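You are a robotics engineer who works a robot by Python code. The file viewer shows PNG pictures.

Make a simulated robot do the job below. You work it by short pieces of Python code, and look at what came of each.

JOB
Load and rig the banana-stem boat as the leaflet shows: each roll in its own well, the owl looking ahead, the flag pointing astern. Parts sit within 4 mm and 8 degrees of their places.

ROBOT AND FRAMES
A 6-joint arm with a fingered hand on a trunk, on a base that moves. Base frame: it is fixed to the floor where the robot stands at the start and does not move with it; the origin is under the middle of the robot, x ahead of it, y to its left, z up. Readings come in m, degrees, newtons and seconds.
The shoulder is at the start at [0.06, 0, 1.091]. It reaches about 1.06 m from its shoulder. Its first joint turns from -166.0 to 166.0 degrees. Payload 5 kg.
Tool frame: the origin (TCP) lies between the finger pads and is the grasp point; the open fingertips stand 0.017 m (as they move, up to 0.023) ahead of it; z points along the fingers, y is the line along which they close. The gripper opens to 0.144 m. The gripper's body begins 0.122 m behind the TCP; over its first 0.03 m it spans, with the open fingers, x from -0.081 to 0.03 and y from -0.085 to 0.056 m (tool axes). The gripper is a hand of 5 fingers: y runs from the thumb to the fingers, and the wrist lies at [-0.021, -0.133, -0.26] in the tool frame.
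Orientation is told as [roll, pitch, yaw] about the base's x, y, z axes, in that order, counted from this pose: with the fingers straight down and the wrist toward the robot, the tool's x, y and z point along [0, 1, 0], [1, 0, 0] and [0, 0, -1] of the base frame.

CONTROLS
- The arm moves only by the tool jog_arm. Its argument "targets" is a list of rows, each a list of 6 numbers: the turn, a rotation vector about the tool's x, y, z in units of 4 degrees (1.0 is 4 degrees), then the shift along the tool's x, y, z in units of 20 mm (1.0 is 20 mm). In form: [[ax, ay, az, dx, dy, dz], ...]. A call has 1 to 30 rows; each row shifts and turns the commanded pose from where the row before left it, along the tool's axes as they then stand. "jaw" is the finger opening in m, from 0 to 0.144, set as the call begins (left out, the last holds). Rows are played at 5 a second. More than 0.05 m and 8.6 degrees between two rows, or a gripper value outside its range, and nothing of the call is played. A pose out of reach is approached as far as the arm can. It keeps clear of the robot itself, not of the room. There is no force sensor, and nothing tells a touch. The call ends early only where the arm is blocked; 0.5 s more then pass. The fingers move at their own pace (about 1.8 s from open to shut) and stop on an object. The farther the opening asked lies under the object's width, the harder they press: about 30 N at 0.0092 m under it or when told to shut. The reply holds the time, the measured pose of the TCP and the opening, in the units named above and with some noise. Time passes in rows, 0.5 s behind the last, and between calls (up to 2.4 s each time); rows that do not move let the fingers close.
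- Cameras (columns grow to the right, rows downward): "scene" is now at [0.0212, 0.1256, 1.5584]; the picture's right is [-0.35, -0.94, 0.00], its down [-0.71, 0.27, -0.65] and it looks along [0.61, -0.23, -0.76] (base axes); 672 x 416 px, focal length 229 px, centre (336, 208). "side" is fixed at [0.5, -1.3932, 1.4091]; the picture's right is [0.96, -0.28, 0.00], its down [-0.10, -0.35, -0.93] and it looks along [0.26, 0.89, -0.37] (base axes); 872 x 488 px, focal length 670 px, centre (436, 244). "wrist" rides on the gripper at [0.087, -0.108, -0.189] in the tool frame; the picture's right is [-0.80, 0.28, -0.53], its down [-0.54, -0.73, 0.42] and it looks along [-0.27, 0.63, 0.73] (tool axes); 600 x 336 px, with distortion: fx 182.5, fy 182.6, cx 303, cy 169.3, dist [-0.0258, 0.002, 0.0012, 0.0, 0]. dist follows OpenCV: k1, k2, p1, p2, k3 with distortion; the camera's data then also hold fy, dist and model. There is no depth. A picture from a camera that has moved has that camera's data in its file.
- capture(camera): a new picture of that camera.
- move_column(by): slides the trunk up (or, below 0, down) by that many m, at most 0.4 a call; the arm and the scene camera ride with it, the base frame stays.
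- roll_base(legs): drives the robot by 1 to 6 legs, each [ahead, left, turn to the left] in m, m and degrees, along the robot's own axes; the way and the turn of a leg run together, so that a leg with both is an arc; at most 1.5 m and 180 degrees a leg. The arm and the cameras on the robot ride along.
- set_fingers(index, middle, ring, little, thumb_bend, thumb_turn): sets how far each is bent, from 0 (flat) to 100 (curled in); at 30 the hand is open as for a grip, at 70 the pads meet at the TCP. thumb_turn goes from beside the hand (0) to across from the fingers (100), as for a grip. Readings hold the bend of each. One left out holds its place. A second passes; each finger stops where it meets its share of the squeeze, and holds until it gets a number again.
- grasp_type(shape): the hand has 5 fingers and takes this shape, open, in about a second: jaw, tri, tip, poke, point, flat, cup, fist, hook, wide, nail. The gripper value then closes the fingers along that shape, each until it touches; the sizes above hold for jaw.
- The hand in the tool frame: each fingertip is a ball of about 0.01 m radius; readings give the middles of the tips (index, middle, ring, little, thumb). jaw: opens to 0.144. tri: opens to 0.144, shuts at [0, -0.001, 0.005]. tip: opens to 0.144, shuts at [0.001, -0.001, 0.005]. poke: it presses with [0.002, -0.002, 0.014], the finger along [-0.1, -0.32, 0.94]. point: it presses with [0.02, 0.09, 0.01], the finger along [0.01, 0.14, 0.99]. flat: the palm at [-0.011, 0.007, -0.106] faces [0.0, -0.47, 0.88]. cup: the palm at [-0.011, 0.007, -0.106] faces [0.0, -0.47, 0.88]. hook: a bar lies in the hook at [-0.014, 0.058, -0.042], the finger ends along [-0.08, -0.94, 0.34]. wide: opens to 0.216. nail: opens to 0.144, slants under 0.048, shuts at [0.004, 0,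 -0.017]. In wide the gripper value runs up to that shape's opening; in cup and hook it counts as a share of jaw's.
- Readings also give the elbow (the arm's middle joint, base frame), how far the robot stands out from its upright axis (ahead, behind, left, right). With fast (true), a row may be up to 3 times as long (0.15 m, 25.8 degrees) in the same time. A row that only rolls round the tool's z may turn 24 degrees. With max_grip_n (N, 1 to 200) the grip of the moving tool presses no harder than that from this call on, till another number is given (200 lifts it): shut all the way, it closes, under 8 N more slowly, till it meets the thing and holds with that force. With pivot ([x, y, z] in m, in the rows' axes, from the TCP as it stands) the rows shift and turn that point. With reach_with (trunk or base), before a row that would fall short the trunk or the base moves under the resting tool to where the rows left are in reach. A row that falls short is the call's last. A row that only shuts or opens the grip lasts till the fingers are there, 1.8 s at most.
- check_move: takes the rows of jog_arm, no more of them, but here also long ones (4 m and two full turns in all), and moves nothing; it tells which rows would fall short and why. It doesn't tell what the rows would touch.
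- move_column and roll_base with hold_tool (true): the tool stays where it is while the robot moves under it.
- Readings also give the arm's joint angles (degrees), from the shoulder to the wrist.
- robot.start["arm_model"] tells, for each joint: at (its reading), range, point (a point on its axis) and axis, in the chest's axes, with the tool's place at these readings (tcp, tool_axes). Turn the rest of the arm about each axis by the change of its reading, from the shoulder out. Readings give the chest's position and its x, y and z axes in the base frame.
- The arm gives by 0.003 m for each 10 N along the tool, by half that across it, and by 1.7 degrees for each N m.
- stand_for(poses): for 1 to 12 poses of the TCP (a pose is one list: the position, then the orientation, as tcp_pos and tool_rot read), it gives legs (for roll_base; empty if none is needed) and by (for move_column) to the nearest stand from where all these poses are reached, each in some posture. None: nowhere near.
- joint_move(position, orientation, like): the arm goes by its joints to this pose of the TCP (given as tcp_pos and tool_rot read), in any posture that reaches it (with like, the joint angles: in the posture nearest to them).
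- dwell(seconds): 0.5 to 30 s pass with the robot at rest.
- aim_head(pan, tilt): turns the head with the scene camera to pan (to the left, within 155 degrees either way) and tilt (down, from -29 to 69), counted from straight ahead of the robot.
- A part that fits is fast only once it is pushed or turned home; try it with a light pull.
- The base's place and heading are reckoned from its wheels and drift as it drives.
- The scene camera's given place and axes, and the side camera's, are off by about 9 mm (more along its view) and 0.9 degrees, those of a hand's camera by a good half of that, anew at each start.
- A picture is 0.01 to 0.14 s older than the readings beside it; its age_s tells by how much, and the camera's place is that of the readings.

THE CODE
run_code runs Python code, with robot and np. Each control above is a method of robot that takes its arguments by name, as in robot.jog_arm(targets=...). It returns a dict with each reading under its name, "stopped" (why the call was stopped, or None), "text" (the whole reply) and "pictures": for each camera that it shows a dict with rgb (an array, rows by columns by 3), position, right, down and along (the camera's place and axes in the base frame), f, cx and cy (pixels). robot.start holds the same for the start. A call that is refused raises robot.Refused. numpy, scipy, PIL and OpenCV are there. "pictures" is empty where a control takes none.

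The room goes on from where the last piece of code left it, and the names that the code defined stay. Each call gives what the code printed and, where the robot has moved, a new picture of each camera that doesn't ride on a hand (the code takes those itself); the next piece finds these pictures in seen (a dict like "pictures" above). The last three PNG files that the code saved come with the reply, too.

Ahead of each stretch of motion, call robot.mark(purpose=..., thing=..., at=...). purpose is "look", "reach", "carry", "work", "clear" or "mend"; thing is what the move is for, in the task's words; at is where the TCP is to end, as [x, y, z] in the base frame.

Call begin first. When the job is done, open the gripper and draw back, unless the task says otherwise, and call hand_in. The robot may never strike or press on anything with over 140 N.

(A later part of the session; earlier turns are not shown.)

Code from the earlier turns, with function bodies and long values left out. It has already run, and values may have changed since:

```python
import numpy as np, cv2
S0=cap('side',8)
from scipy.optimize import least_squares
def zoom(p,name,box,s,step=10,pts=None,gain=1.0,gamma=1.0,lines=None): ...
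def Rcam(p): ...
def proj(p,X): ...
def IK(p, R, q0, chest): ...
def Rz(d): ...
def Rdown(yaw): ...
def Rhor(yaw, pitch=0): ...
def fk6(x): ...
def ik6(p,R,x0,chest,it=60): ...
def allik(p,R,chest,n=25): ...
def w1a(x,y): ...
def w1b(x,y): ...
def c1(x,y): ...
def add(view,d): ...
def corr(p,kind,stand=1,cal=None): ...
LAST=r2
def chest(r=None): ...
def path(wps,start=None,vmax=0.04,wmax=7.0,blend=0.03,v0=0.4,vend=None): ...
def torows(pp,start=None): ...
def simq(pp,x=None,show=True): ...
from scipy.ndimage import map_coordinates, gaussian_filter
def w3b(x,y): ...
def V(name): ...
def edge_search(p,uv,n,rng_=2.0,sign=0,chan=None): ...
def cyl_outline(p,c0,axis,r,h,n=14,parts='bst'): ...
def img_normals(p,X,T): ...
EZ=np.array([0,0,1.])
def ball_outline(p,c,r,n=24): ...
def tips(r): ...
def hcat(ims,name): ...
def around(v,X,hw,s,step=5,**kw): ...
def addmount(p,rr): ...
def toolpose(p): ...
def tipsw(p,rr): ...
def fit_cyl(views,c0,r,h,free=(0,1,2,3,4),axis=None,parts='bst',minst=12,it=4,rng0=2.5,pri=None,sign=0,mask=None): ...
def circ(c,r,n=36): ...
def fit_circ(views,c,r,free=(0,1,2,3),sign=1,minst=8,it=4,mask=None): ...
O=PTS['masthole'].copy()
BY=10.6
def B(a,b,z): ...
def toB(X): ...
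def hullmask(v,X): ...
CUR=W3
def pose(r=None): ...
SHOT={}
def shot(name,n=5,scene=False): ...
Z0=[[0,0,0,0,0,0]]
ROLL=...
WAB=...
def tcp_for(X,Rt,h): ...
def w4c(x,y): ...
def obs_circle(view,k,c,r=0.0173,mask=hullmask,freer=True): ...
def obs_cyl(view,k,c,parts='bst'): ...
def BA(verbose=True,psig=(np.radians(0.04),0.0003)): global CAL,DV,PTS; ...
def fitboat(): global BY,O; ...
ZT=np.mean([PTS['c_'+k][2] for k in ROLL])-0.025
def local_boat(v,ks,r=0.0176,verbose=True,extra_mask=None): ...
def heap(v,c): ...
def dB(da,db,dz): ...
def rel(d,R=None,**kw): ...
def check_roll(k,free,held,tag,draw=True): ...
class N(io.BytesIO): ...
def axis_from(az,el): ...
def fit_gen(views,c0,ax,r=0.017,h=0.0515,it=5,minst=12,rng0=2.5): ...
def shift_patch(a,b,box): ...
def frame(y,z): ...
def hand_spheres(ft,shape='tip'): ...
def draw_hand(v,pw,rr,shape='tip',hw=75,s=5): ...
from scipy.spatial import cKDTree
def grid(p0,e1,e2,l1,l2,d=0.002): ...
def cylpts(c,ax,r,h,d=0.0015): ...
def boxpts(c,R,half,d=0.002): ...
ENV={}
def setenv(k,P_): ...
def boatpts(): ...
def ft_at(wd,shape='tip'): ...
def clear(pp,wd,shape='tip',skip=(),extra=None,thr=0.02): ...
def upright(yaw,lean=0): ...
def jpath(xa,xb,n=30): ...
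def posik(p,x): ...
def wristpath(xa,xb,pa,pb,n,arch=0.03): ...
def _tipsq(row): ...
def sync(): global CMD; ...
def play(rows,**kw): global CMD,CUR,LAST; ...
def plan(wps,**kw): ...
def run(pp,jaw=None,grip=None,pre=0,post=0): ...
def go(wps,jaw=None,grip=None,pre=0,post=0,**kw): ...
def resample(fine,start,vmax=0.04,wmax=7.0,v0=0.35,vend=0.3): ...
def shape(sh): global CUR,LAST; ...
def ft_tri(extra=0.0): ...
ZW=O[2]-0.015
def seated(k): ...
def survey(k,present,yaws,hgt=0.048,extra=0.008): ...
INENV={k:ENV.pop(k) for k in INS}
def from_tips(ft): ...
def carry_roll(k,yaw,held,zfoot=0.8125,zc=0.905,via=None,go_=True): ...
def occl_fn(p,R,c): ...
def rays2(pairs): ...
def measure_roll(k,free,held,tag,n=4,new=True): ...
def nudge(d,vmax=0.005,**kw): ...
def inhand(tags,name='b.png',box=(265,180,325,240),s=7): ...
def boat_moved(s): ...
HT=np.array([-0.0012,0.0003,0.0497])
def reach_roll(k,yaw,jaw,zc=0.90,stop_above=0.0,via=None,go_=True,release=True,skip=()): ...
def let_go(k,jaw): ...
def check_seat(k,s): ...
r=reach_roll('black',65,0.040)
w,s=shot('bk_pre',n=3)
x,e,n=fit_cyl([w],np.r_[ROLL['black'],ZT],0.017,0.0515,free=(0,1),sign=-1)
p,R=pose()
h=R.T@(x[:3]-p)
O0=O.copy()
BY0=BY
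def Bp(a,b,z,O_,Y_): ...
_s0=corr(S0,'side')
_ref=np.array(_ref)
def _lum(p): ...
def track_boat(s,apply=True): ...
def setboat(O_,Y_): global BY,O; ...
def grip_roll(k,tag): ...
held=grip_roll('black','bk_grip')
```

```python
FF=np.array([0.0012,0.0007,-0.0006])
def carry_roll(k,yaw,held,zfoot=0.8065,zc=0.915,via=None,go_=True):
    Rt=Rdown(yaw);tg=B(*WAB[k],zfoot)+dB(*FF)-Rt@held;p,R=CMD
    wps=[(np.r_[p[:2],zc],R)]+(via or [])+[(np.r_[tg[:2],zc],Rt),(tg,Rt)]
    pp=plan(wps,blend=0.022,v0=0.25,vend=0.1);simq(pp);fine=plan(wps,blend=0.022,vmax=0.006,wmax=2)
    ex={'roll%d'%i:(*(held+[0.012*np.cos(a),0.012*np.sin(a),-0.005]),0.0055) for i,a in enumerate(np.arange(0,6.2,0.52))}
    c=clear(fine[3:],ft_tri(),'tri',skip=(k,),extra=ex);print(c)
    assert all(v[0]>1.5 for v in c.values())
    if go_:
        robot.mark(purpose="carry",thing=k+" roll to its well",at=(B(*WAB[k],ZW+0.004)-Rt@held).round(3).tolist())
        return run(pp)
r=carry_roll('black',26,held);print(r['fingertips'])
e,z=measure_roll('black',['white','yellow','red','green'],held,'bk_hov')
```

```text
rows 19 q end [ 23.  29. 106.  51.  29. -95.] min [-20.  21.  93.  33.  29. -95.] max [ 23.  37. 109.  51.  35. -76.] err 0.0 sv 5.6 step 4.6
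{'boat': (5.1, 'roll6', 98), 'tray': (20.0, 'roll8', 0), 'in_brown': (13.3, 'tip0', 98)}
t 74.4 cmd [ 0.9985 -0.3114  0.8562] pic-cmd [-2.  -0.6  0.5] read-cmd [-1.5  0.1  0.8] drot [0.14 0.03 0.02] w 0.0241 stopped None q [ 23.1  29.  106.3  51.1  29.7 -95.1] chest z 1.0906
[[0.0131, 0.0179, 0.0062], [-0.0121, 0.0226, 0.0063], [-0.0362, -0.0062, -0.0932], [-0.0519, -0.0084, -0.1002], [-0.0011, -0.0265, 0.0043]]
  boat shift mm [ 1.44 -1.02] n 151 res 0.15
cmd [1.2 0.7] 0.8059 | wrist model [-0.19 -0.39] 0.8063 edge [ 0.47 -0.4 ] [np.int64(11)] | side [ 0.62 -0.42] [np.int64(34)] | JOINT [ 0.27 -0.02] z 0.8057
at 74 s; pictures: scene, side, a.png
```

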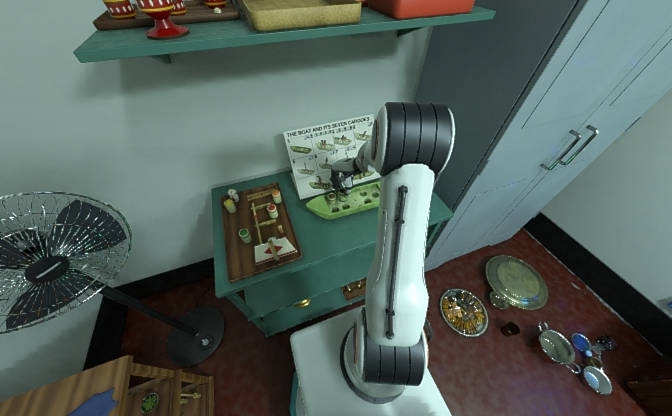

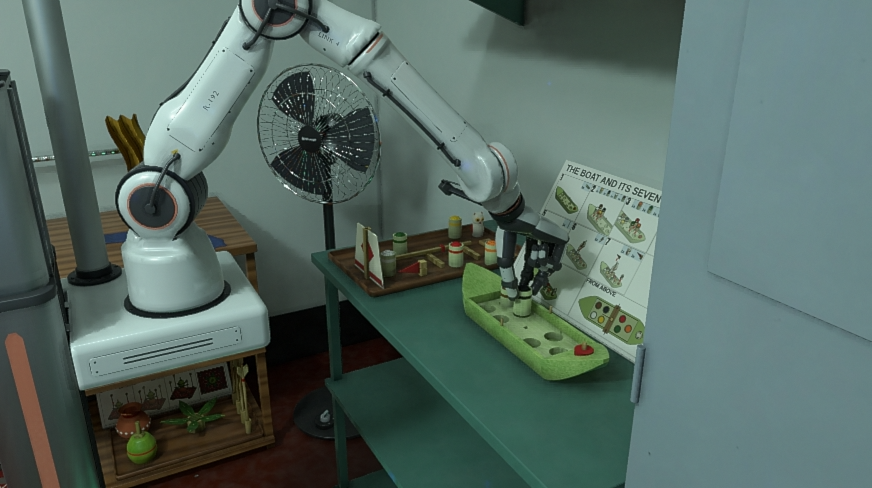

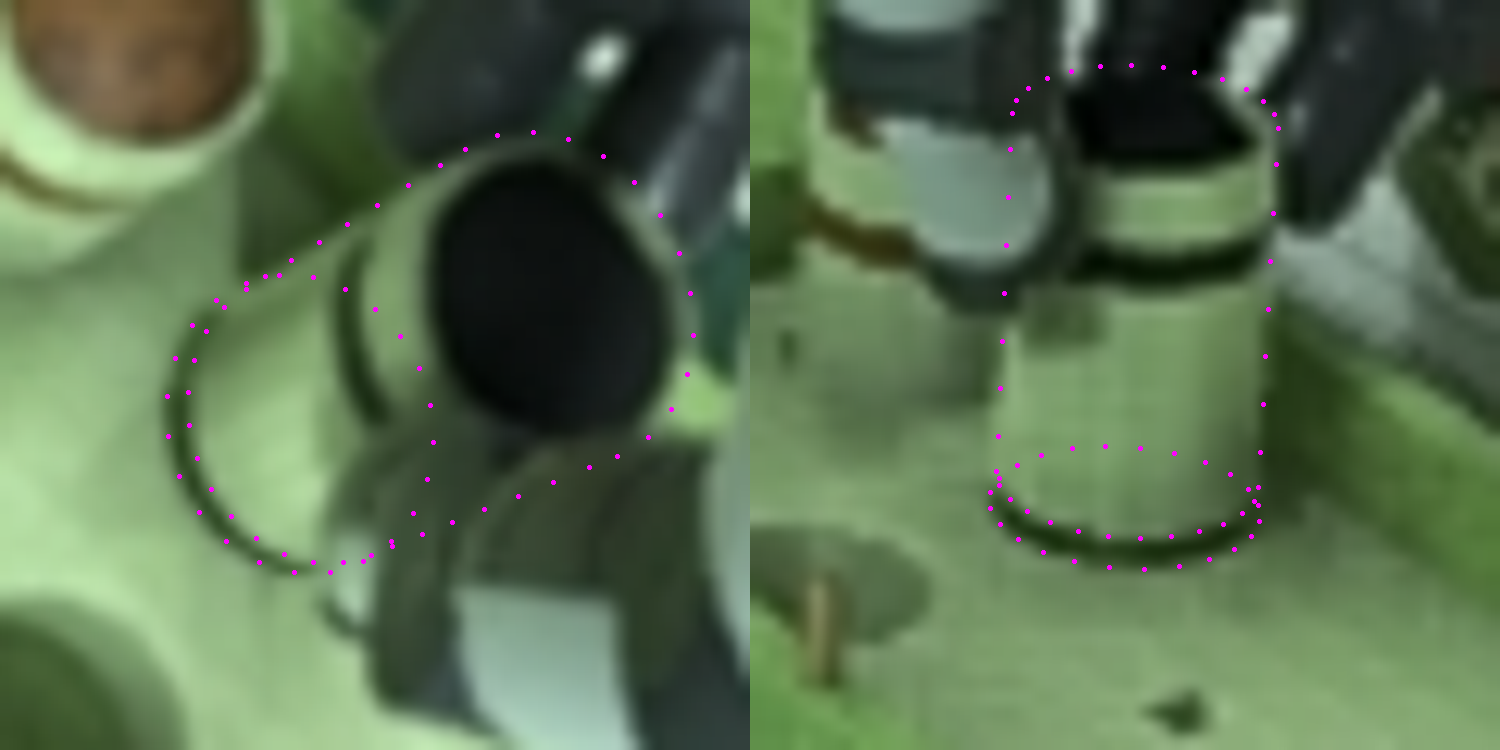

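```python
def insert_roll(k,e,z,tag,ref,zend=0.7898):
    p,R=CMD;p1=p+dB(-e[0],-e[1],0)+EZ*min(0,0.8035-z);p2=np.r_[p1[:2],p[2]+zend-z]
    r=go([(p1,R),(p2,R)],vmax=0.0045,blend=0.0005,v0=0.4,vend=0.4)
    w,s=shot(tag,n=3);sh=shift_patch(SHOT[ref]['w']['rgb'],SHOT[tag]['w']['rgb'],(288,194,314,216));print('in-hand shift px',sh,np.array(r['fingertips'])[[0,1,4]]-np.array(SHOT[ref]['r']['fingertips'])[[0,1,4]])
    hcat([zoom(w,N(),(265,180,325,240),8,gamma=0.8,step=0),around(s,B(*WAB[k],0.815),30,8,step=0,gain=1.3)],'b.png')
    return np.abs(sh[0]).max()<0.8 and r['stopped'] is None
ok=insert_roll('black',e,z,'bk_in','bk_hov');print(ok)
def done_roll(k): ENV['in_'+k]=INENV['in_'+k];ENV.pop(k,None)
def pre_check(k,tag,prev):
    w,s=shot(tag,n=3)
    x,e,n=fit_cyl([w],np.r_[ROLL[k],ZT],0.017,0.0515,free=(0,1),sign=-1);p,R=pose();h=R.T@(x[:3]-p);print('in tool',h,e,n)
    track_boat(s)
    hcat([check_seat(prev,s),around(w,x[:3]+EZ*.03,40,9,step=0,pts=proj(w,cyl_outline(w,x[:3],EZ,.017,.0515)[0]))],'a.png');return h
done_roll('black')
for y in (50,60,75): reach_roll('yellow',y,0.042,zc=0.905,go_=False)
```

```text
t 75.7 cmd [ 0.9985 -0.3112  0.8403] pic-cmd [-1.   1.1  0.1] read-cmd [ 0.3  1.6 -0.7] drot [0.18 0.13 0.1 ] w 0.0234 stopped None q [ 23.1  30.7 106.3  54.6  28.6 -98.3] chest z 1.0906
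in-hand shift px (array([-0.38,  0.08], dtype=float32), 0.964) [[0.     0.     0.    ]
 [0.     0.     0.    ]
 [0.0012 0.0011 0.001 ]]
True
rows 19 q end [-20.  51.  71.  20.  29. -48.] min [-20.  24.  70.  15.  28. -95.] max [ 23.  51. 106.  51.  34. -45.] err 0.0 sv 5.6 step 5.9
{'boat': (19.4, 'tip0', 0), 'yellow': (3.8, 'tip1', 101), 'owl': (13.2, 'tip1', 101), 'in_brown': (14.8, 'tip0', 0), 'in_black': (7.8, 'tip0', 0)}
rows 19 q end [-18.  53.  67.  26.  37. -66.] min [-18.  24.  66.  21.  29. -95.] max [ 23.  53. 106.  51.  42. -62.] err 0.1 sv 5.6 step 6.5
{'boat': (19.4, 'tip0', 0), 'yellow': (3.8, 'tip1', 101), 'owl': (18.0, 'tip1', 101), 'in_brown': (14.8, 'tip0', 0), 'in_black': (7.8, 'tip0', 0)}
rows 19 q end [-16.  58.  58.  26.  52. -85.] min [-16.  24.  57.  22.  29. -95.] max [ 23.  58. 106.  51.  56. -82.] err 0.1 sv 5.6 step 8.2
{'boat': (19.4, 'tip0', 0), 'yellow': (3.8, 'tip1', 101), 'in_brown': (14.8, 'tip0', 0), 'in_black': (7.8, 'tip0', 0)}
at 76 s; pictures: scene, side, b.png
```

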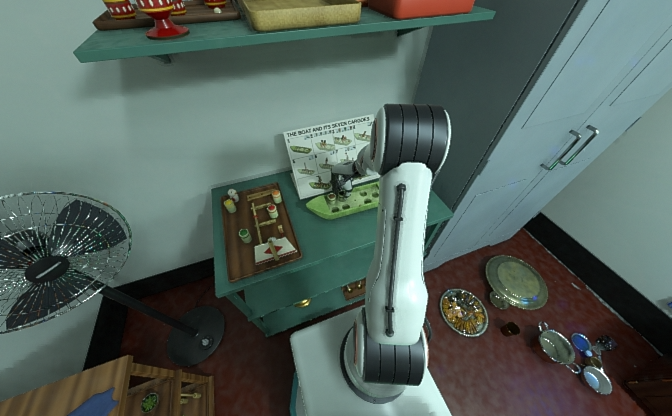

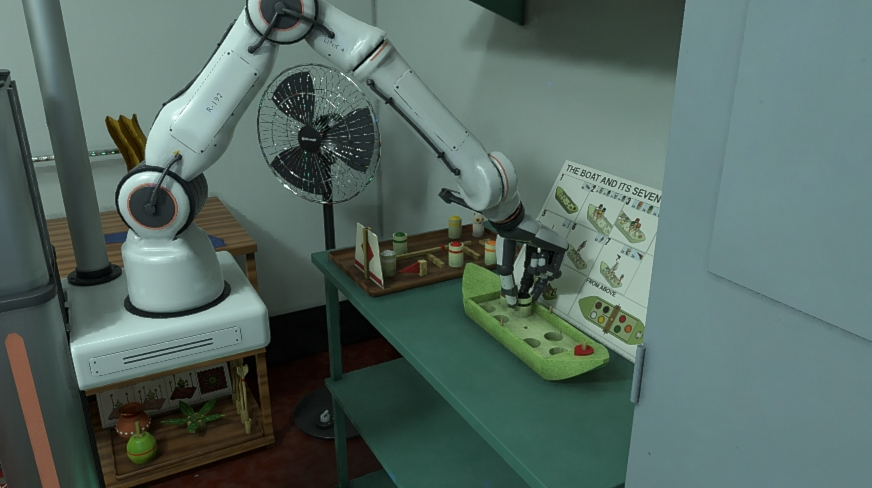

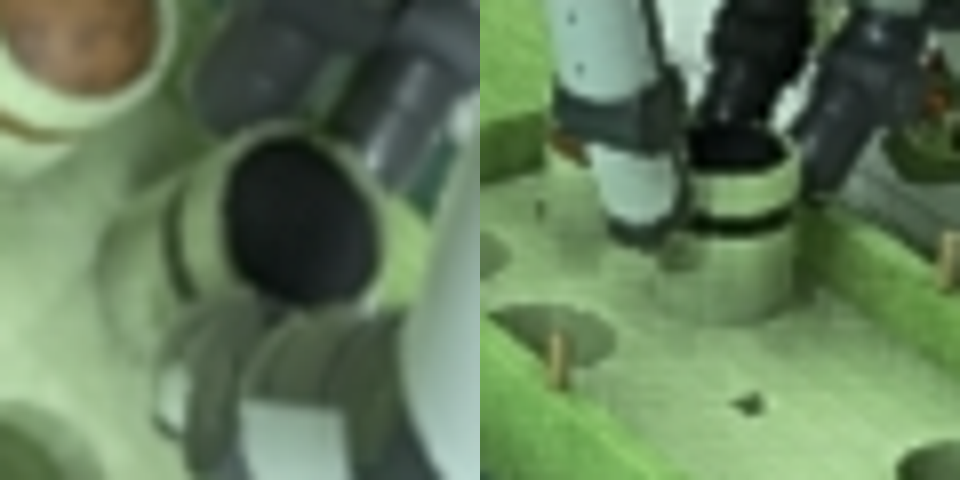

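```python
HT=np.array([-0.0015,0.0,0.046])
r=let_go('black',0.042)
r=reach_roll('yellow',70,0.042,zc=0.905)
h=pre_check('yellow','ye_pre','black')
```

```text
t 77.4 cmd [ 0.9985 -0.3112  0.8403] pic-cmd [-0.9  1.1  0.3] read-cmd [ 0.4  1.6 -0.5] drot [0.17 0.11 0.12] w 0.0399 stopped None q [ 23.1  30.7 106.3  54.6  28.6 -98.3] chest z 1.0906
rows 19 q end [-16.  57.  61.  27.  46. -80.] min [-16.  24.  60.  22.  29. -95.] max [ 23.  57. 106.  51.  51. -76.] err 0.1 sv 5.6 step 7.5
{'boat': (19.4, 'tip0', 0), 'yellow': (4.0, 'tip1', 104), 'in_brown': (14.8, 'tip0', 0), 'in_black': (7.8, 'tip0', 0)}
t 81.8 cmd [1.0163 0.1762 0.8338] pic-cmd [-1.2  1.3 -1.1] read-cmd [-1.4  1.7 -1.9] drot [-0.06 -0.02  0.14] w 0.0399 stopped None q [-16.6  56.5  61.7  27.3  45.8 -79.9] chest z 1.0919
in tool [-0.0051  0.0004  0.0449] 0.08951843066012141 [np.int64(38)]
boat moved (mm, mm, deg) [ 0.67  2.48 -0.27] res 0.56
black foot z if upright in its well 0.7844 (bottom 0.7864 ) 0.31604745703745213 [np.int64(16)] boat [array([-0.84, -0.71], dtype=float32), array([ 0.23, -0.49], dtype=float32)]
at 82 s; pictures: scene, side, a.png
```

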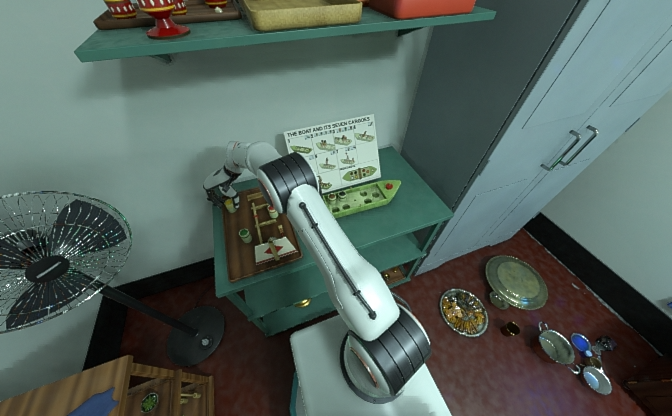

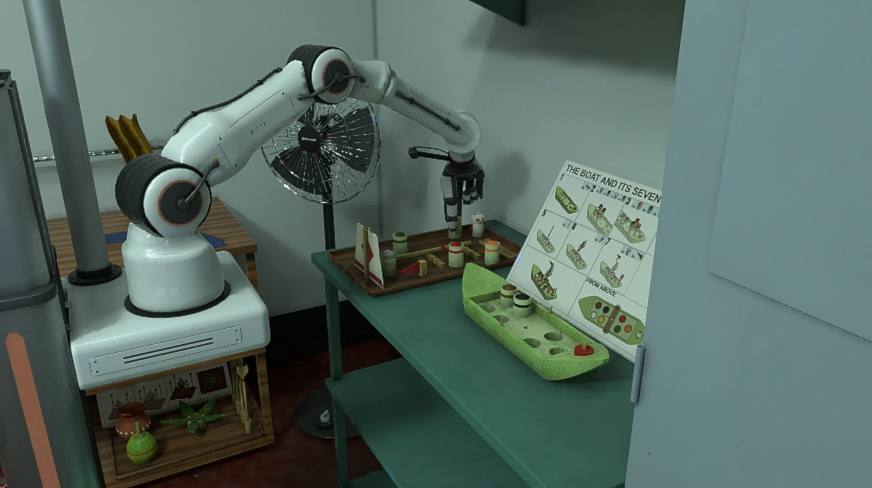

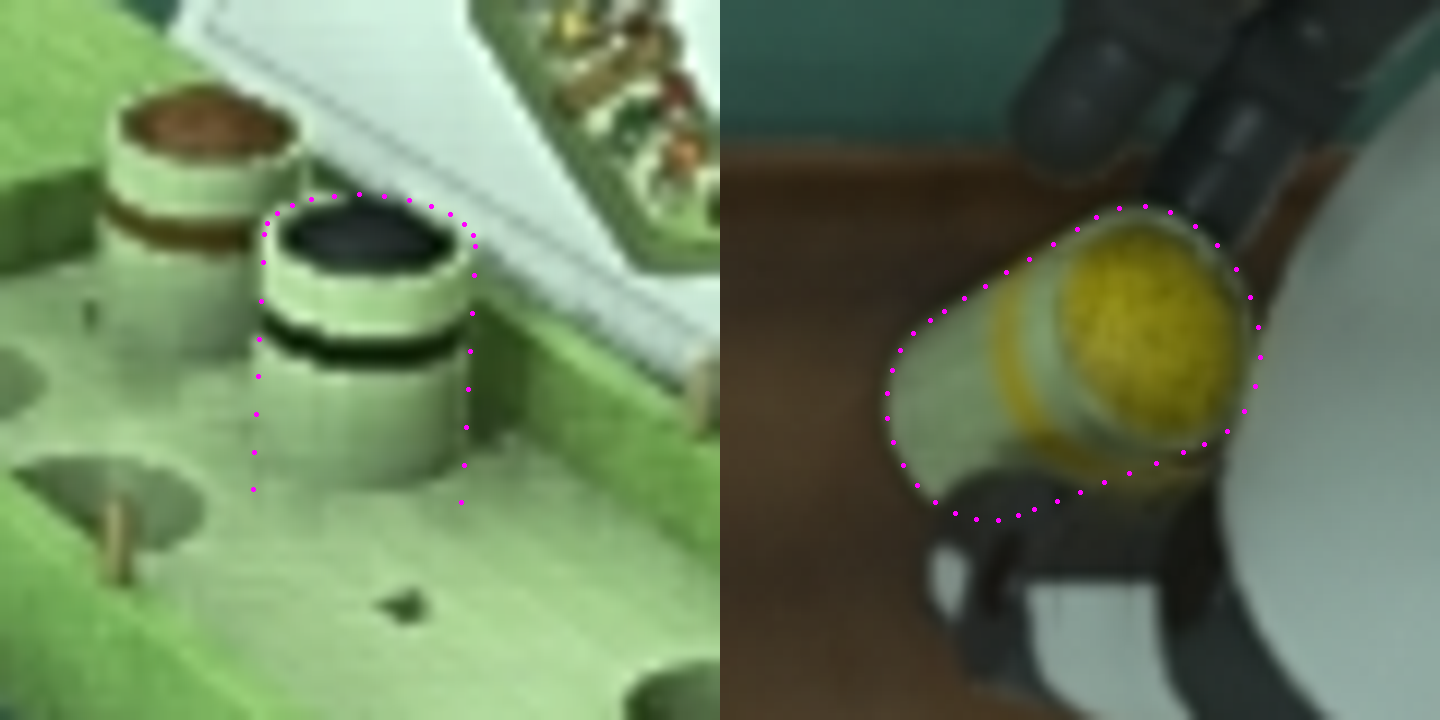

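```python
def grip_roll(k,tag,h):
    d=h-HT;d[2]=0
    rows=[[0,0,0,d[0]/0.02,d[1]/0.02,0]]+Z0*2 if np.linalg.norm(d)>0.0012 else Z0
    r=play(rows,jaw=0.0,max_grip_n=8);ft=from_tips(r['fingertips'])
    w,s=shot(tag,n=4);p,R=pose();c=p+R@np.r_[ft[:2],(CMD[0][2]+p[2]+r['tcp_pos'][2])/3-ZT]
    x,e,n=fit_cyl([w],c,0.017,0.0515,free=(0,1,5,6),parts='bst',sign=-1);h=R.T@(x[:3]-p);print('tips centre',ft,'held',h,'tilt deg (tool)',np.degrees(R.T@np.r_[x[5:],0]).round(1),e,n,np.array(r['fingertips'])[[0,1,4]])
    around(w,x[:3]+EZ*.03,35,10,step=0,gain=1.3,pts=proj(w,cyl_outline(w,x[:3],np.r_[x[5:],1],.017,.0515)[0])).save('a.png')
    return h
held=grip_roll('yellow','ye_grip',h)
carry_roll('yellow',100,held,go_=False)
```

```text
t 83.6 cmd [1.0199 0.1753 0.8338] pic-cmd [-1.3  0.2 -0.3] read-cmd [-0.8  0.9  0.1] drot [-0.06 -0.09  0.07] w 0.0199 stopped None q [-16.3  56.8  61.1  27.1  46.2 -80. ] chest z 1.0918
tips centre [-0.0027  0.0011  0.0251] held [-0.0036 -0.0003  0.0459] tilt deg (tool) [ 0.4  1.1 -0. ] 0.04818837265081023 [np.int64(38)] [[ 0.0134  0.0203  0.0066]
 [-0.0117  0.0245  0.007 ]
 [ 0.0001 -0.0244  0.0054]]
rows 20 q end [  27.   45.   80.    7.   90. -157.] min [ -16.   37.   60.    5.   48. -157.] max [ 27.  56.  84.  26.  96. -76.] err 0.0 sv 7.0 step 7.4
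{'boat': (5.0, 'roll7', 106), 'owl': (18.5, 'tip1', 0), 'in_black': (14.8, 'roll6', 101)}
at 84 s; pictures: scene, side, a.png
```

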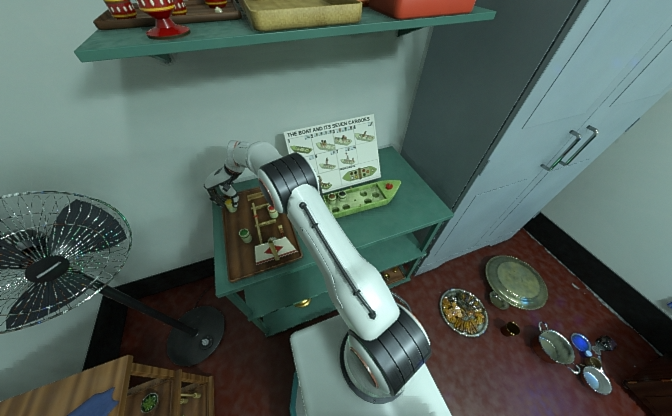

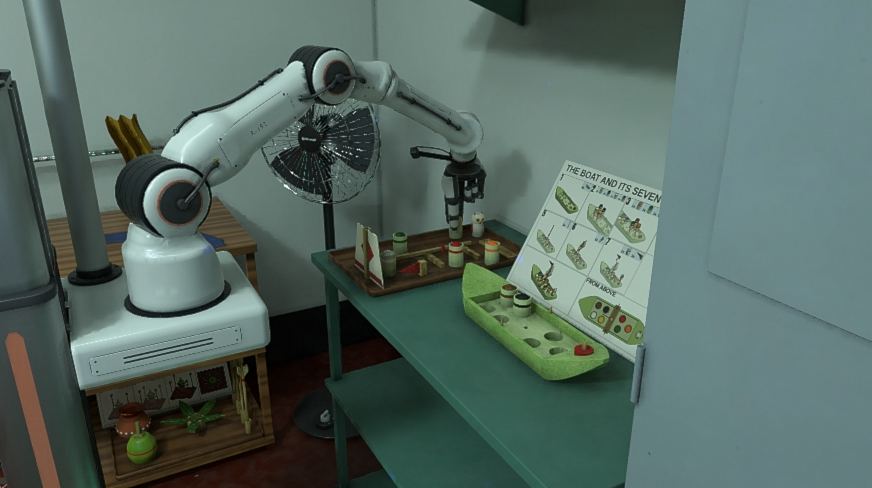

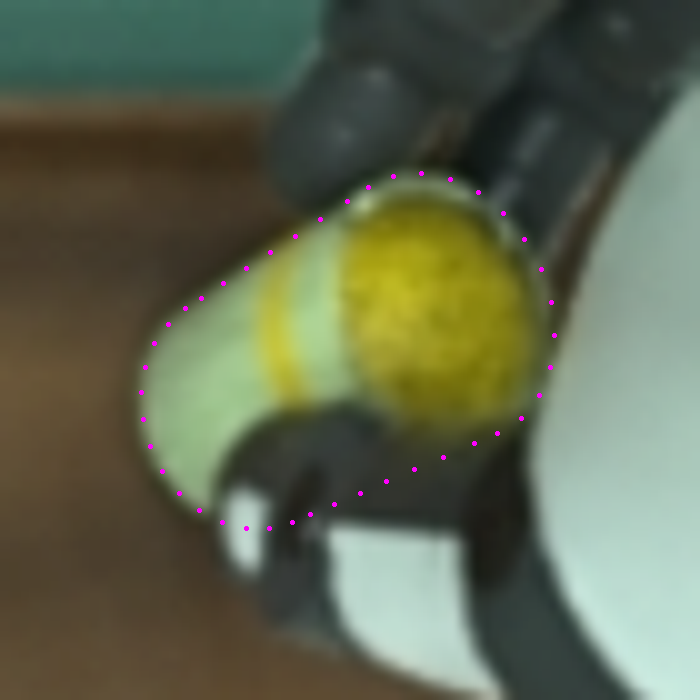

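```python
r=carry_roll('yellow',96,held,zfoot=0.807);print(np.array(r['fingertips'])[[0,1,4]],shift_patch(SHOT['ye_grip']['w']['rgb'],CUR['rgb'],(288,194,314,216)))
e,z=measure_roll('yellow',['white','yellow','red','green','orange'],held,'ye_hov')
```

```text
rows 20 q end [  27.   44.   82.   10.   87. -153.] min [ -16.   36.   60.    8.   48. -153.] max [ 27.  56.  85.  27.  93. -76.] err 0.0 sv 7.0 step 7.1
{'boat': (5.5, 'roll7', 106), 'owl': (18.5, 'tip1', 0), 'in_black': (14.9, 'roll6', 104)}
t 88.7 cmd [ 0.9464 -0.3224  0.8523] pic-cmd [-2.8 -0.2 -1.3] read-cmd [-1.1  0.7 -2.1] drot [ 0.25  0.06 -0.11] w 0.021 stopped None q [  27.1   43.5   82.3   10.5   87.1 -153.5] chest z 1.0912
[[ 0.0125  0.0192  0.0051]
 [-0.0116  0.0234  0.0054]
 [ 0.0001 -0.0244  0.0054]] (array([ 1.32, -0.61], dtype=float32), 0.872)
  boat shift mm [ 1.81 -2.7 ] n 81 res 0.08
cmd [1.2 0.7] 0.8064 | wrist model [-1.11  0.63] 0.8051 edge [-1.14  0.5 ] [np.int64(15)] | side [ 7.1  -3.83] [np.int64(22)] | JOINT [-1.77  1.54] z 0.8023
at 89 s; pictures: scene, side, a.png
```

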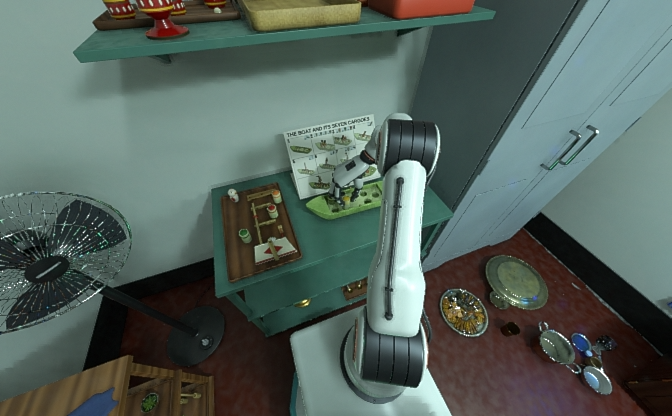

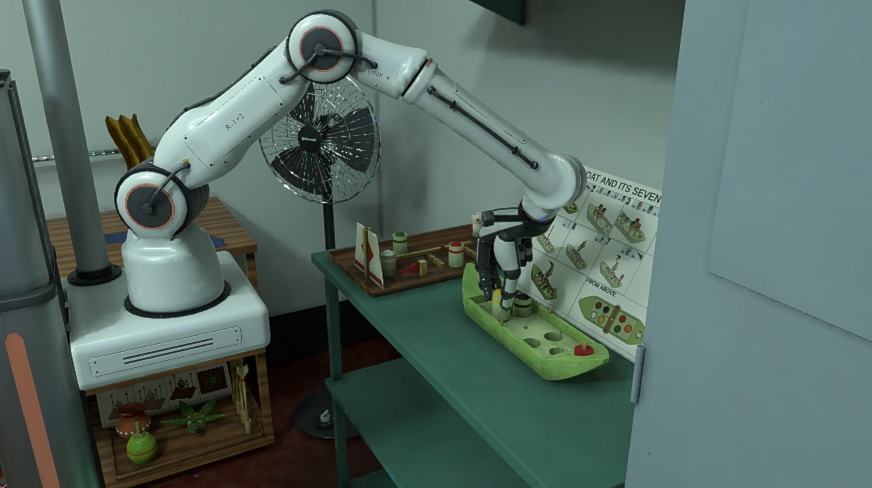

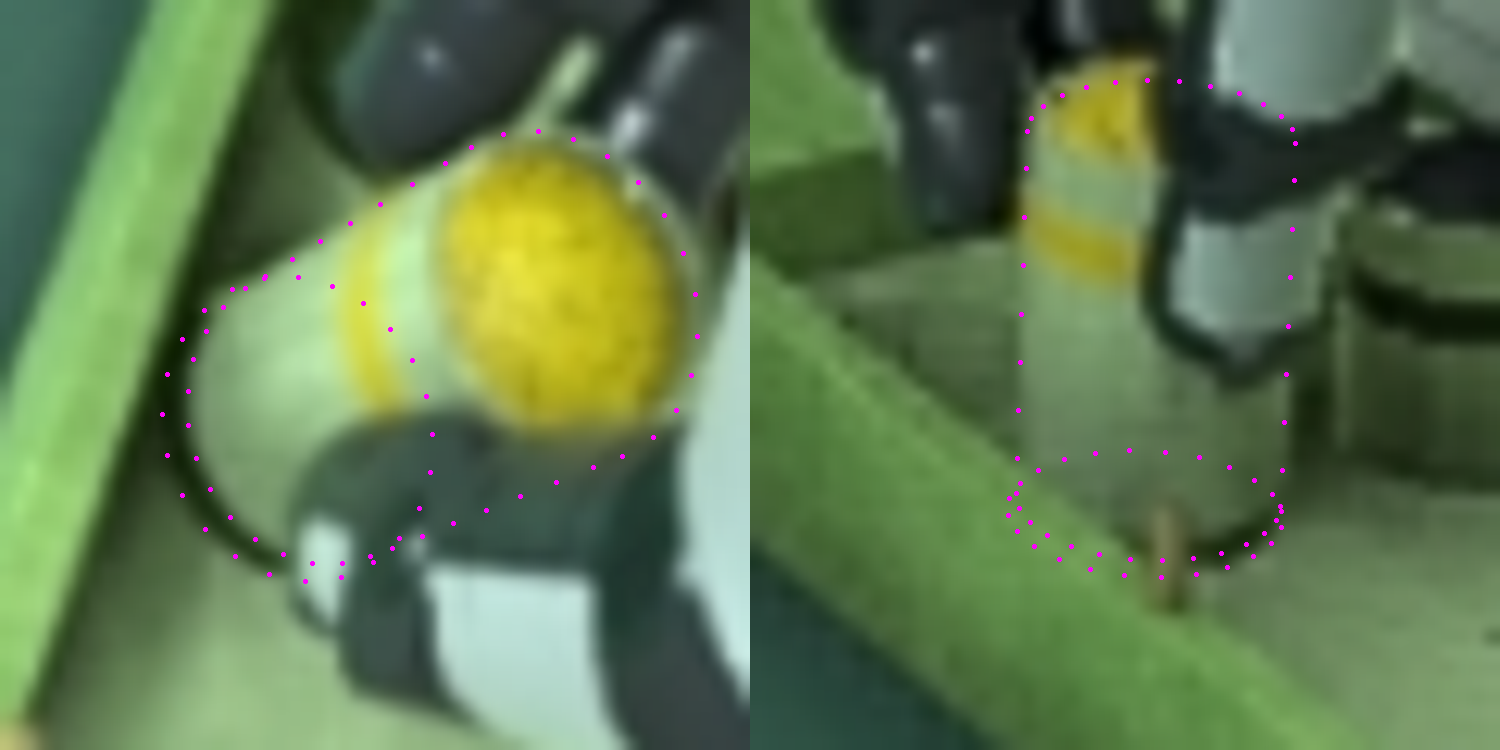

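```python
w=corr(SHOT['ye_hov']['w'],'wrist');s=corr(SHOT['ye_hov']['s'],'side');p,R=pose();c=p+R@held
def pose6(v,feats,it=4,st=(0.0012,np.radians(0.2))):
    """refit a wrist view on known curves. feats: list of (X,T,sign)"""
    x=np.zeros(6);pr=np.r_[[st[1]]*3,[st[0]]*3]
    def cam(x):
        q=dict(v);R_=Rcam(v);q['position']=v['position']+R_@x[3:];q['right'],q['down'],q['along']=(R_@cv2.Rodrigues(x[:3].copy())[0]).T;return q
    for k in range(it):
        M=[]
        for X,T,sg in feats:
            if len(X)==0:continue
            uv,n=img_normals(cam(x),X,T);off,s_=edge_search(v,uv,n,rng_=2 if k<1 else 1.25,sign=sg);ok=s_>8;M.append((X[ok],(uv+off[:,None]*n)[ok],n[ok]))
        X_=np.vstack([m[0] for m in M]);m_=np.vstack([m[1] for m in M]);n_=np.vstack([m[2] for m in M])
        def f(y):
            r_=((proj(cam(y),X_)-m_)*n_).sum(1)/0.35
            return np.r_[np.sign(r_)*np.sqrt(np.log1p((2*r_)**2))/2,y/pr]
        s_=least_squares(f,x,x_scale=0.001);x=s_.x
    print('  pose6',(x*1000).round(1),len(X_),np.median(np.abs(((proj(cam(x),X_)-m_)*n_).sum(1))).round(2));return cam(x)
def boat_feats(v,free,oc):
    F=[]
    for k in free:
        X,T=circ(B(*WAB[k],O[2]),0.0176,40);ok=hullmask(v,X)&oc(v,X);F.append((X[ok],T[ok],1))
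    return F
oc=occl_fn(p,R,c)
for fr in (['white','yellow','red','green','orange'],['white','yellow'],['red','green','orange']): local_boat(w,fr,extra_mask=oc)
w6=pose6(w,boat_feats(w,['white','yellow','red','green','orange'],oc))
cw=w6['position']+Rcam(w6)@Rcam(w).T@(c-w['position']);print('foot',(toB(cw)-np.r_[WAB['yellow'],0])*1000)
cc=CMD[0]+CMD[1]@held
x2,e2,n2=fit_cyl([s],cc,0.017,0.0515,free=(0,1),parts='s',minst=8,pri=[.002]*7);print('side lat',(toB(x2[:3])[:2]-WAB['yellow'])@[.56,.83]*1000,n2)
zoom(w6,'a.png',(215,150,360,336),7,step=0,gamma=0.6,pts=[q for k in WAB for q in proj(w6,circ(B(*WAB[k],O[2]),0.0176,24)[0])]+list(proj(w6,cyl_outline(w6,cw,EZ,.017,.0515)[0])))
zoom(w6,'b.png',(262,190,302,240),22,step=0,gamma=0.5,pts=list(proj(w6,circ(B(*WAB['yellow'],O[2]),0.0176,24)[0])))
```

```text
boat shift mm [ 1.81 -2.7 ] n 81 res 0.08
  boat shift mm [ 1.68 -2.51] n 12 res 0.06
  boat shift mm [ 1.83 -2.73] n 69 res 0.08
  pose6 [ 2.   2.7 -3.1  1.6 -0.1  1.1] 78 0.08
foot [ -1.0748   0.1337 805.7491]
side lat 0.6567069991302417 [np.int64(14)]
at 89 s; pictures: a.png, b.png
```

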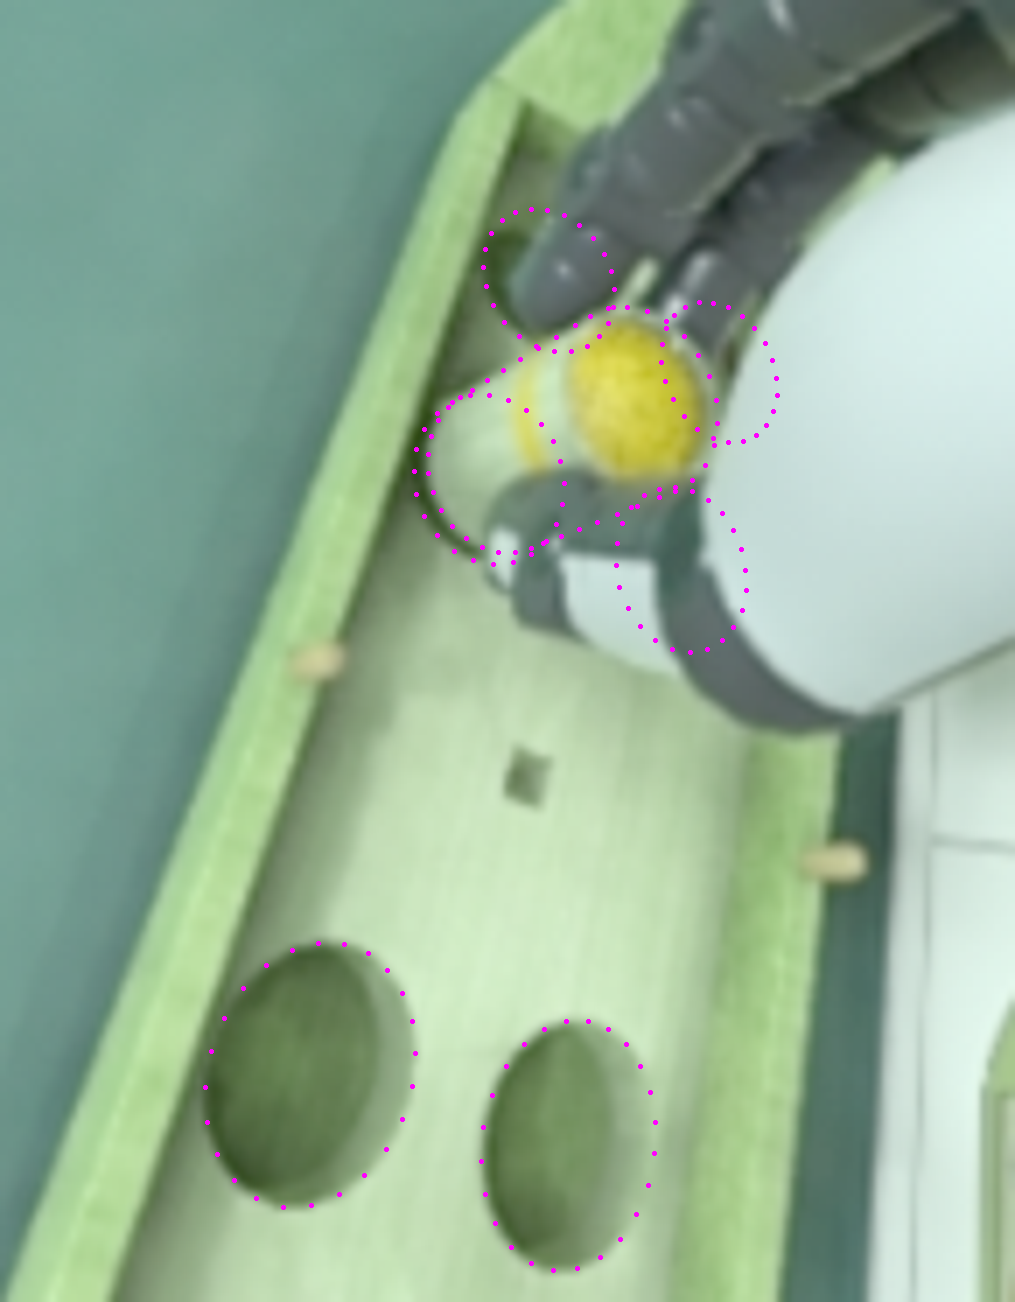

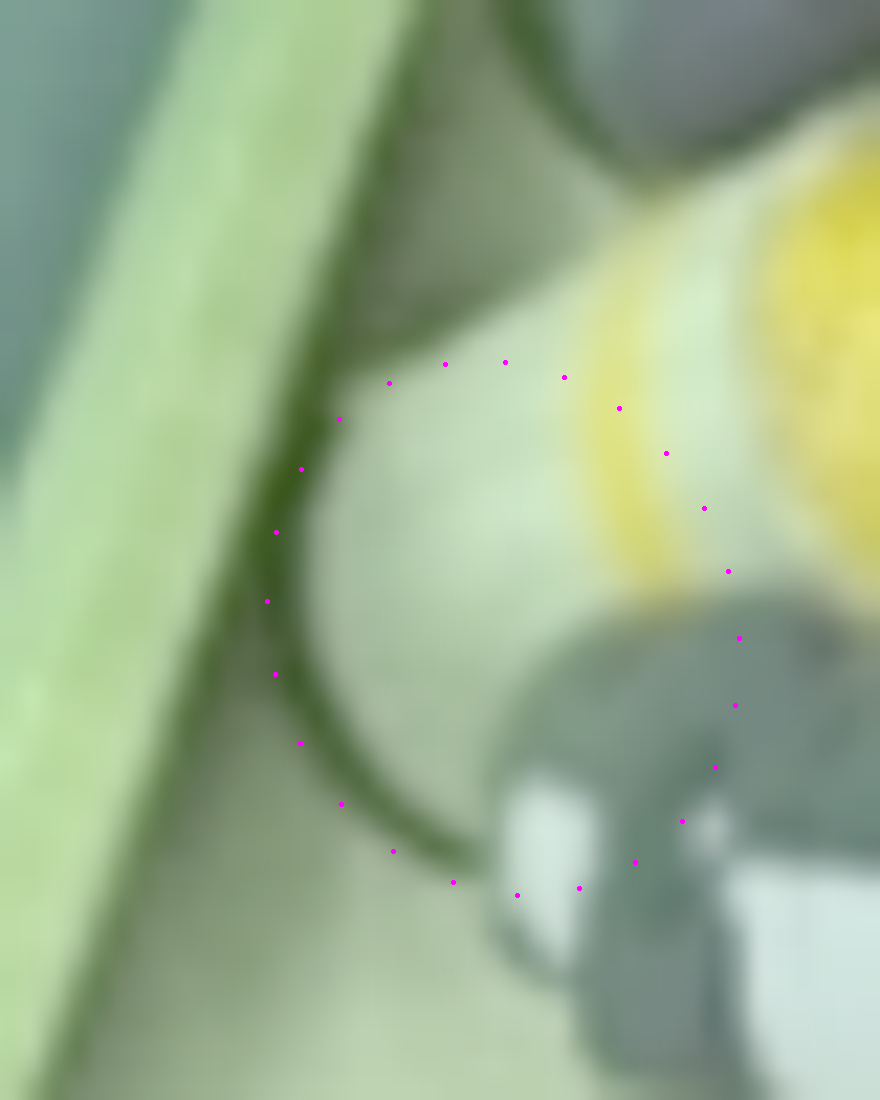

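```python
def insert2(k,e,z,tag,ref,zend=0.7898):
    ok=insert_roll(k,e,z,tag+'1',ref,zend=0.7982)
    dz=CMD[0][2]-(LAST['tcp_pos'][2]+pose()[0][2])/2;print(ok,'lag',dz)
    if ok:
        r=nudge([0,0,zend-0.7982],vmax=0.0045,v0=0.7,vend=0.5)
        w,s=shot(tag,n=3);sh=shift_patch(SHOT[ref]['w']['rgb'],SHOT[tag]['w']['rgb'],(288,194,314,216));print('in-hand shift px',sh)
        hcat([zoom(w,N(),(265,180,325,240),8,gamma=0.8,step=0),around(s,B(*WAB[k],0.815),30,8,step=0,gain=1.3)],'a.png')
    return ok
ok=insert2('yellow',np.array([-0.00085,0.0006]),0.8057,'ye_in','ye_hov',zend=0.7885)
```

```text
t 89.6 cmd [ 0.946  -0.3234  0.8448] pic-cmd [ 0.3  0.9 -0. ] read-cmd [ 0.3 -0.  -0. ] drot [0.29 0.04 0.03] w 0.021 stopped None q [  27.2   44.3   82.    10.8   86.6 -153.7] chest z 1.0912
in-hand shift px (array([ 0.21, -0.08], dtype=float32), 0.982) [[0. 0. 0.]
 [0. 0. 0.]
 [0. 0. 0.]]
True lag 3.5232727405354325e-05
t 90.4 cmd [ 0.946  -0.3234  0.8351] pic-cmd [-0.5 -0.1 -0.9] read-cmd [-0.4 -0.2 -1.3] drot [ 0.34  0.04 -0.15] w 0.021 stopped None q [  27.3   45.3   82.1   11.3   85.7 -154. ] chest z 1.0913
in-hand shift px (array([ 0.5 , -0.09], dtype=float32), 0.934)
at 90 s; pictures: scene, side, b.png, a.png
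```

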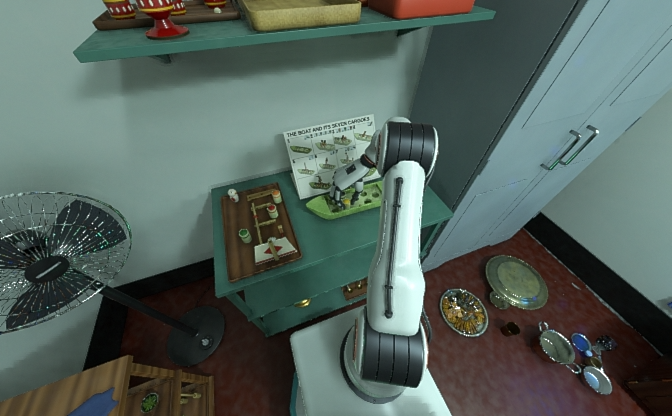

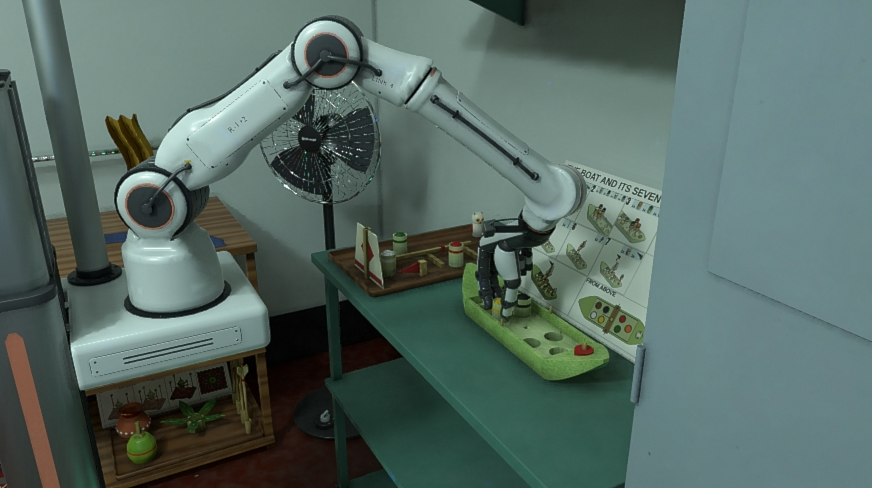

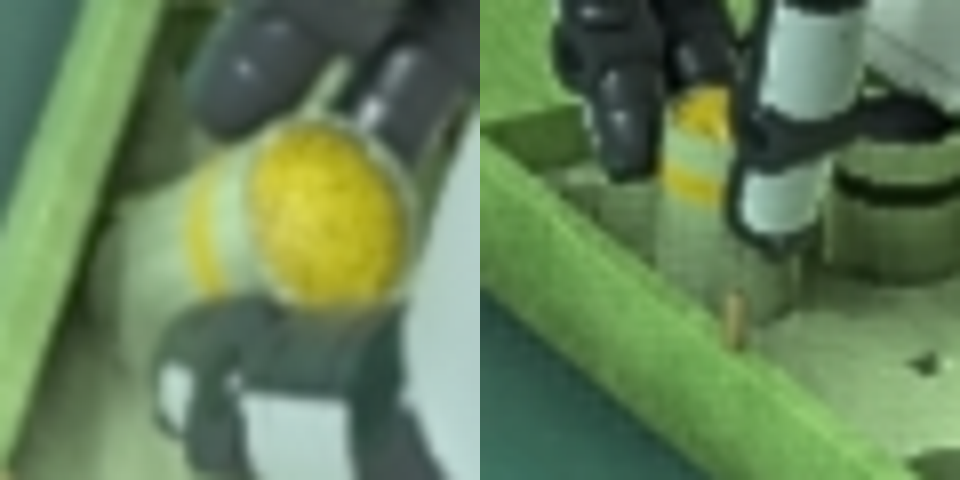

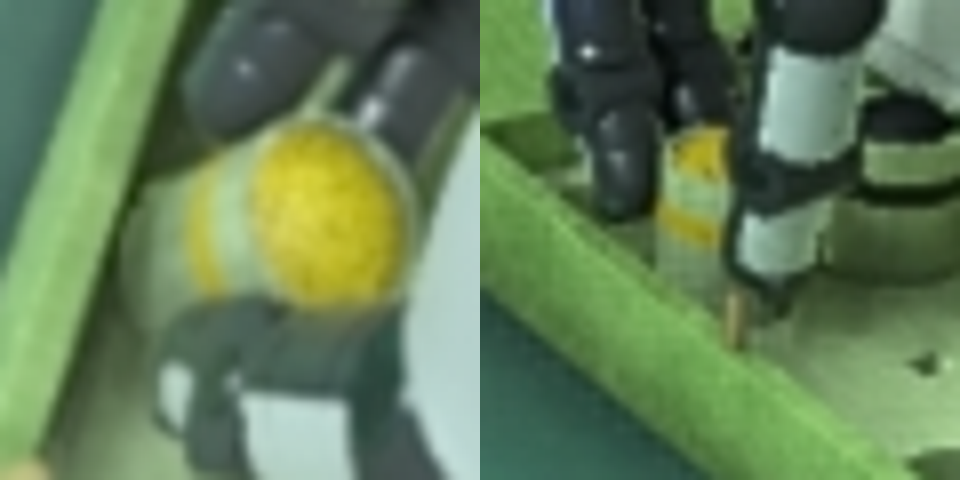

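```python
done_roll('yellow')
for vs in (['W4'],['W1'],['S'],['W3']):
    print(vs,fit_cyl([V(v_) for v_ in vs],np.r_[ROLL['white'],ZT],0.017,0.0515,free=(0,1),parts='bs' if vs!=['W3'] else 'bst'))
for t_ in ('br_fallen','br2_hov','br2_low'):
    w=corr(SHOT[t_]['w'],'wrist');print(t_,[ (k,fit_cyl([w],np.r_[ROLL[k],ZT],0.017,0.0515,free=(0,1),sign=-1)[0][:2]) for k in ('white','red','orange','green')])
HT=np.array([-0.0015,0.0,0.048])
via=[(np.array([0.84,-0.03,0.915]),Rdown(102))]
reach_roll('white',102,0.042,zc=0.90,via=via,go_=False)
```

```text
['W4'] (array([ 0.7981, -0.0134,  0.7878,  0.017 ,  0.0515,  0.    ,  0.    ]), np.float64(0.08435676585666593), [np.int64(35)])
['W1'] (array([ 0.7967, -0.014 ,  0.7878,  0.017 ,  0.0515,  0.    ,  0.    ]), np.float64(0.1413615929262927), [np.int64(40)])
['S'] (array([ 0.7981, -0.0134,  0.7878,  0.017 ,  0.0515,  0.    ,  0.    ]), np.float64(0.18301335824313772), [np.int64(24)])
['W3'] (array([ 0.7964, -0.0143,  0.7878,  0.017 ,  0.0515,  0.    ,  0.    ]), np.float64(0.07150126590521616), [np.int64(20)])
br_fallen [('white', array([ 0.7964, -0.0149])), ('red', array([ 0.9608, -0.0078])), ('orange', array([ 1.0453, -0.0232])), ('green', array([0.8508, 0.0951]))]
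br2_hov [('white', array([ 0.7975, -0.0146])), ('red', array([ 0.9622, -0.007 ])), ('orange', array([ 1.047, -0.022])), ('green', array([0.8521, 0.0949]))]
br2_low [('white', array([ 0.7962, -0.0146])), ('red', array([ 0.9607, -0.0073])), ('orange', array([ 1.0453, -0.0225])), ('green', array([0.8507, 0.095 ]))]
rows 16 q end [  -6.   28.  112.   37.   58. -139.] min [  -6.   22.   82.    8.   58. -153.] max [  27.   44.  112.   37.   91. -133.] err 0.0 sv 10.1 step 4.9
{'boat': (18.0, 'tip0', 0), 'white': (4.0, 'tip1', 79), 'mast': (14.3, 'tip0', 81), 'in_brown': (19.5, 'tip1', 0), 'in_yellow': (3.1, 'tip1', 0)}
at 90 s; pictures: none, as the robot has not moved
```

```python
ROLL['white']=(0.7972+0.001,-0.0141-0.0003)
r=let_go('yellow',0.042)
r=reach_roll('white',102,0.042,zc=0.90,via=via)
h=pre_check('white','wh_pre','yellow')
```

```text
t 91.9 cmd [ 0.946  -0.3234  0.8351] pic-cmd [-0.5 -0.3 -0.6] read-cmd [-0.4 -0.4 -1. ] drot [ 0.28 -0.03 -0.13] w 0.0418 stopped None q [  27.3   45.2   82.1   11.3   85.6 -154. ] chest z 1.0913
rows 16 q end [  -6.   28.  112.   36.   58. -139.] min [  -6.   22.   82.    8.   58. -153.] max [  27.   44.  112.   36.   91. -133.] err 0.0 sv 10.1 step 4.9
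{'boat': (18.0, 'tip0', 0), 'white': (3.3, 'tip1', 79), 'mast': (14.7, 'tip0', 81), 'in_brown': (19.5, 'tip1', 0), 'in_yellow': (3.1, 'tip1', 0)}
t 95.6 cmd [ 0.7967 -0.0147  0.8358] pic-cmd [-3.1  1.6  0.8] read-cmd [-2.3  1.4 -0.3] drot [-0.15  0.03 -0.01] w 0.0418 stopped None q [  -5.7   27.4  112.8   36.2   57.8 -138.2] chest z 1.0909
in tool [-0.0032 -0.0013  0.0488] 0.08257742744768957 [np.int64(31)]
boat moved (mm, mm, deg) [ 0.67  2.44 -0.28] res 0.63
yellow foot z if upright in its well 0.7867 (bottom 0.7864 ) 0.1315242459898439 [np.int64(17)] boat [array([-0.87, -0.69], dtype=float32), array([ 0.23, -0.5 ], dtype=float32)]
at 96 s; pictures: scene, side, a.png
```

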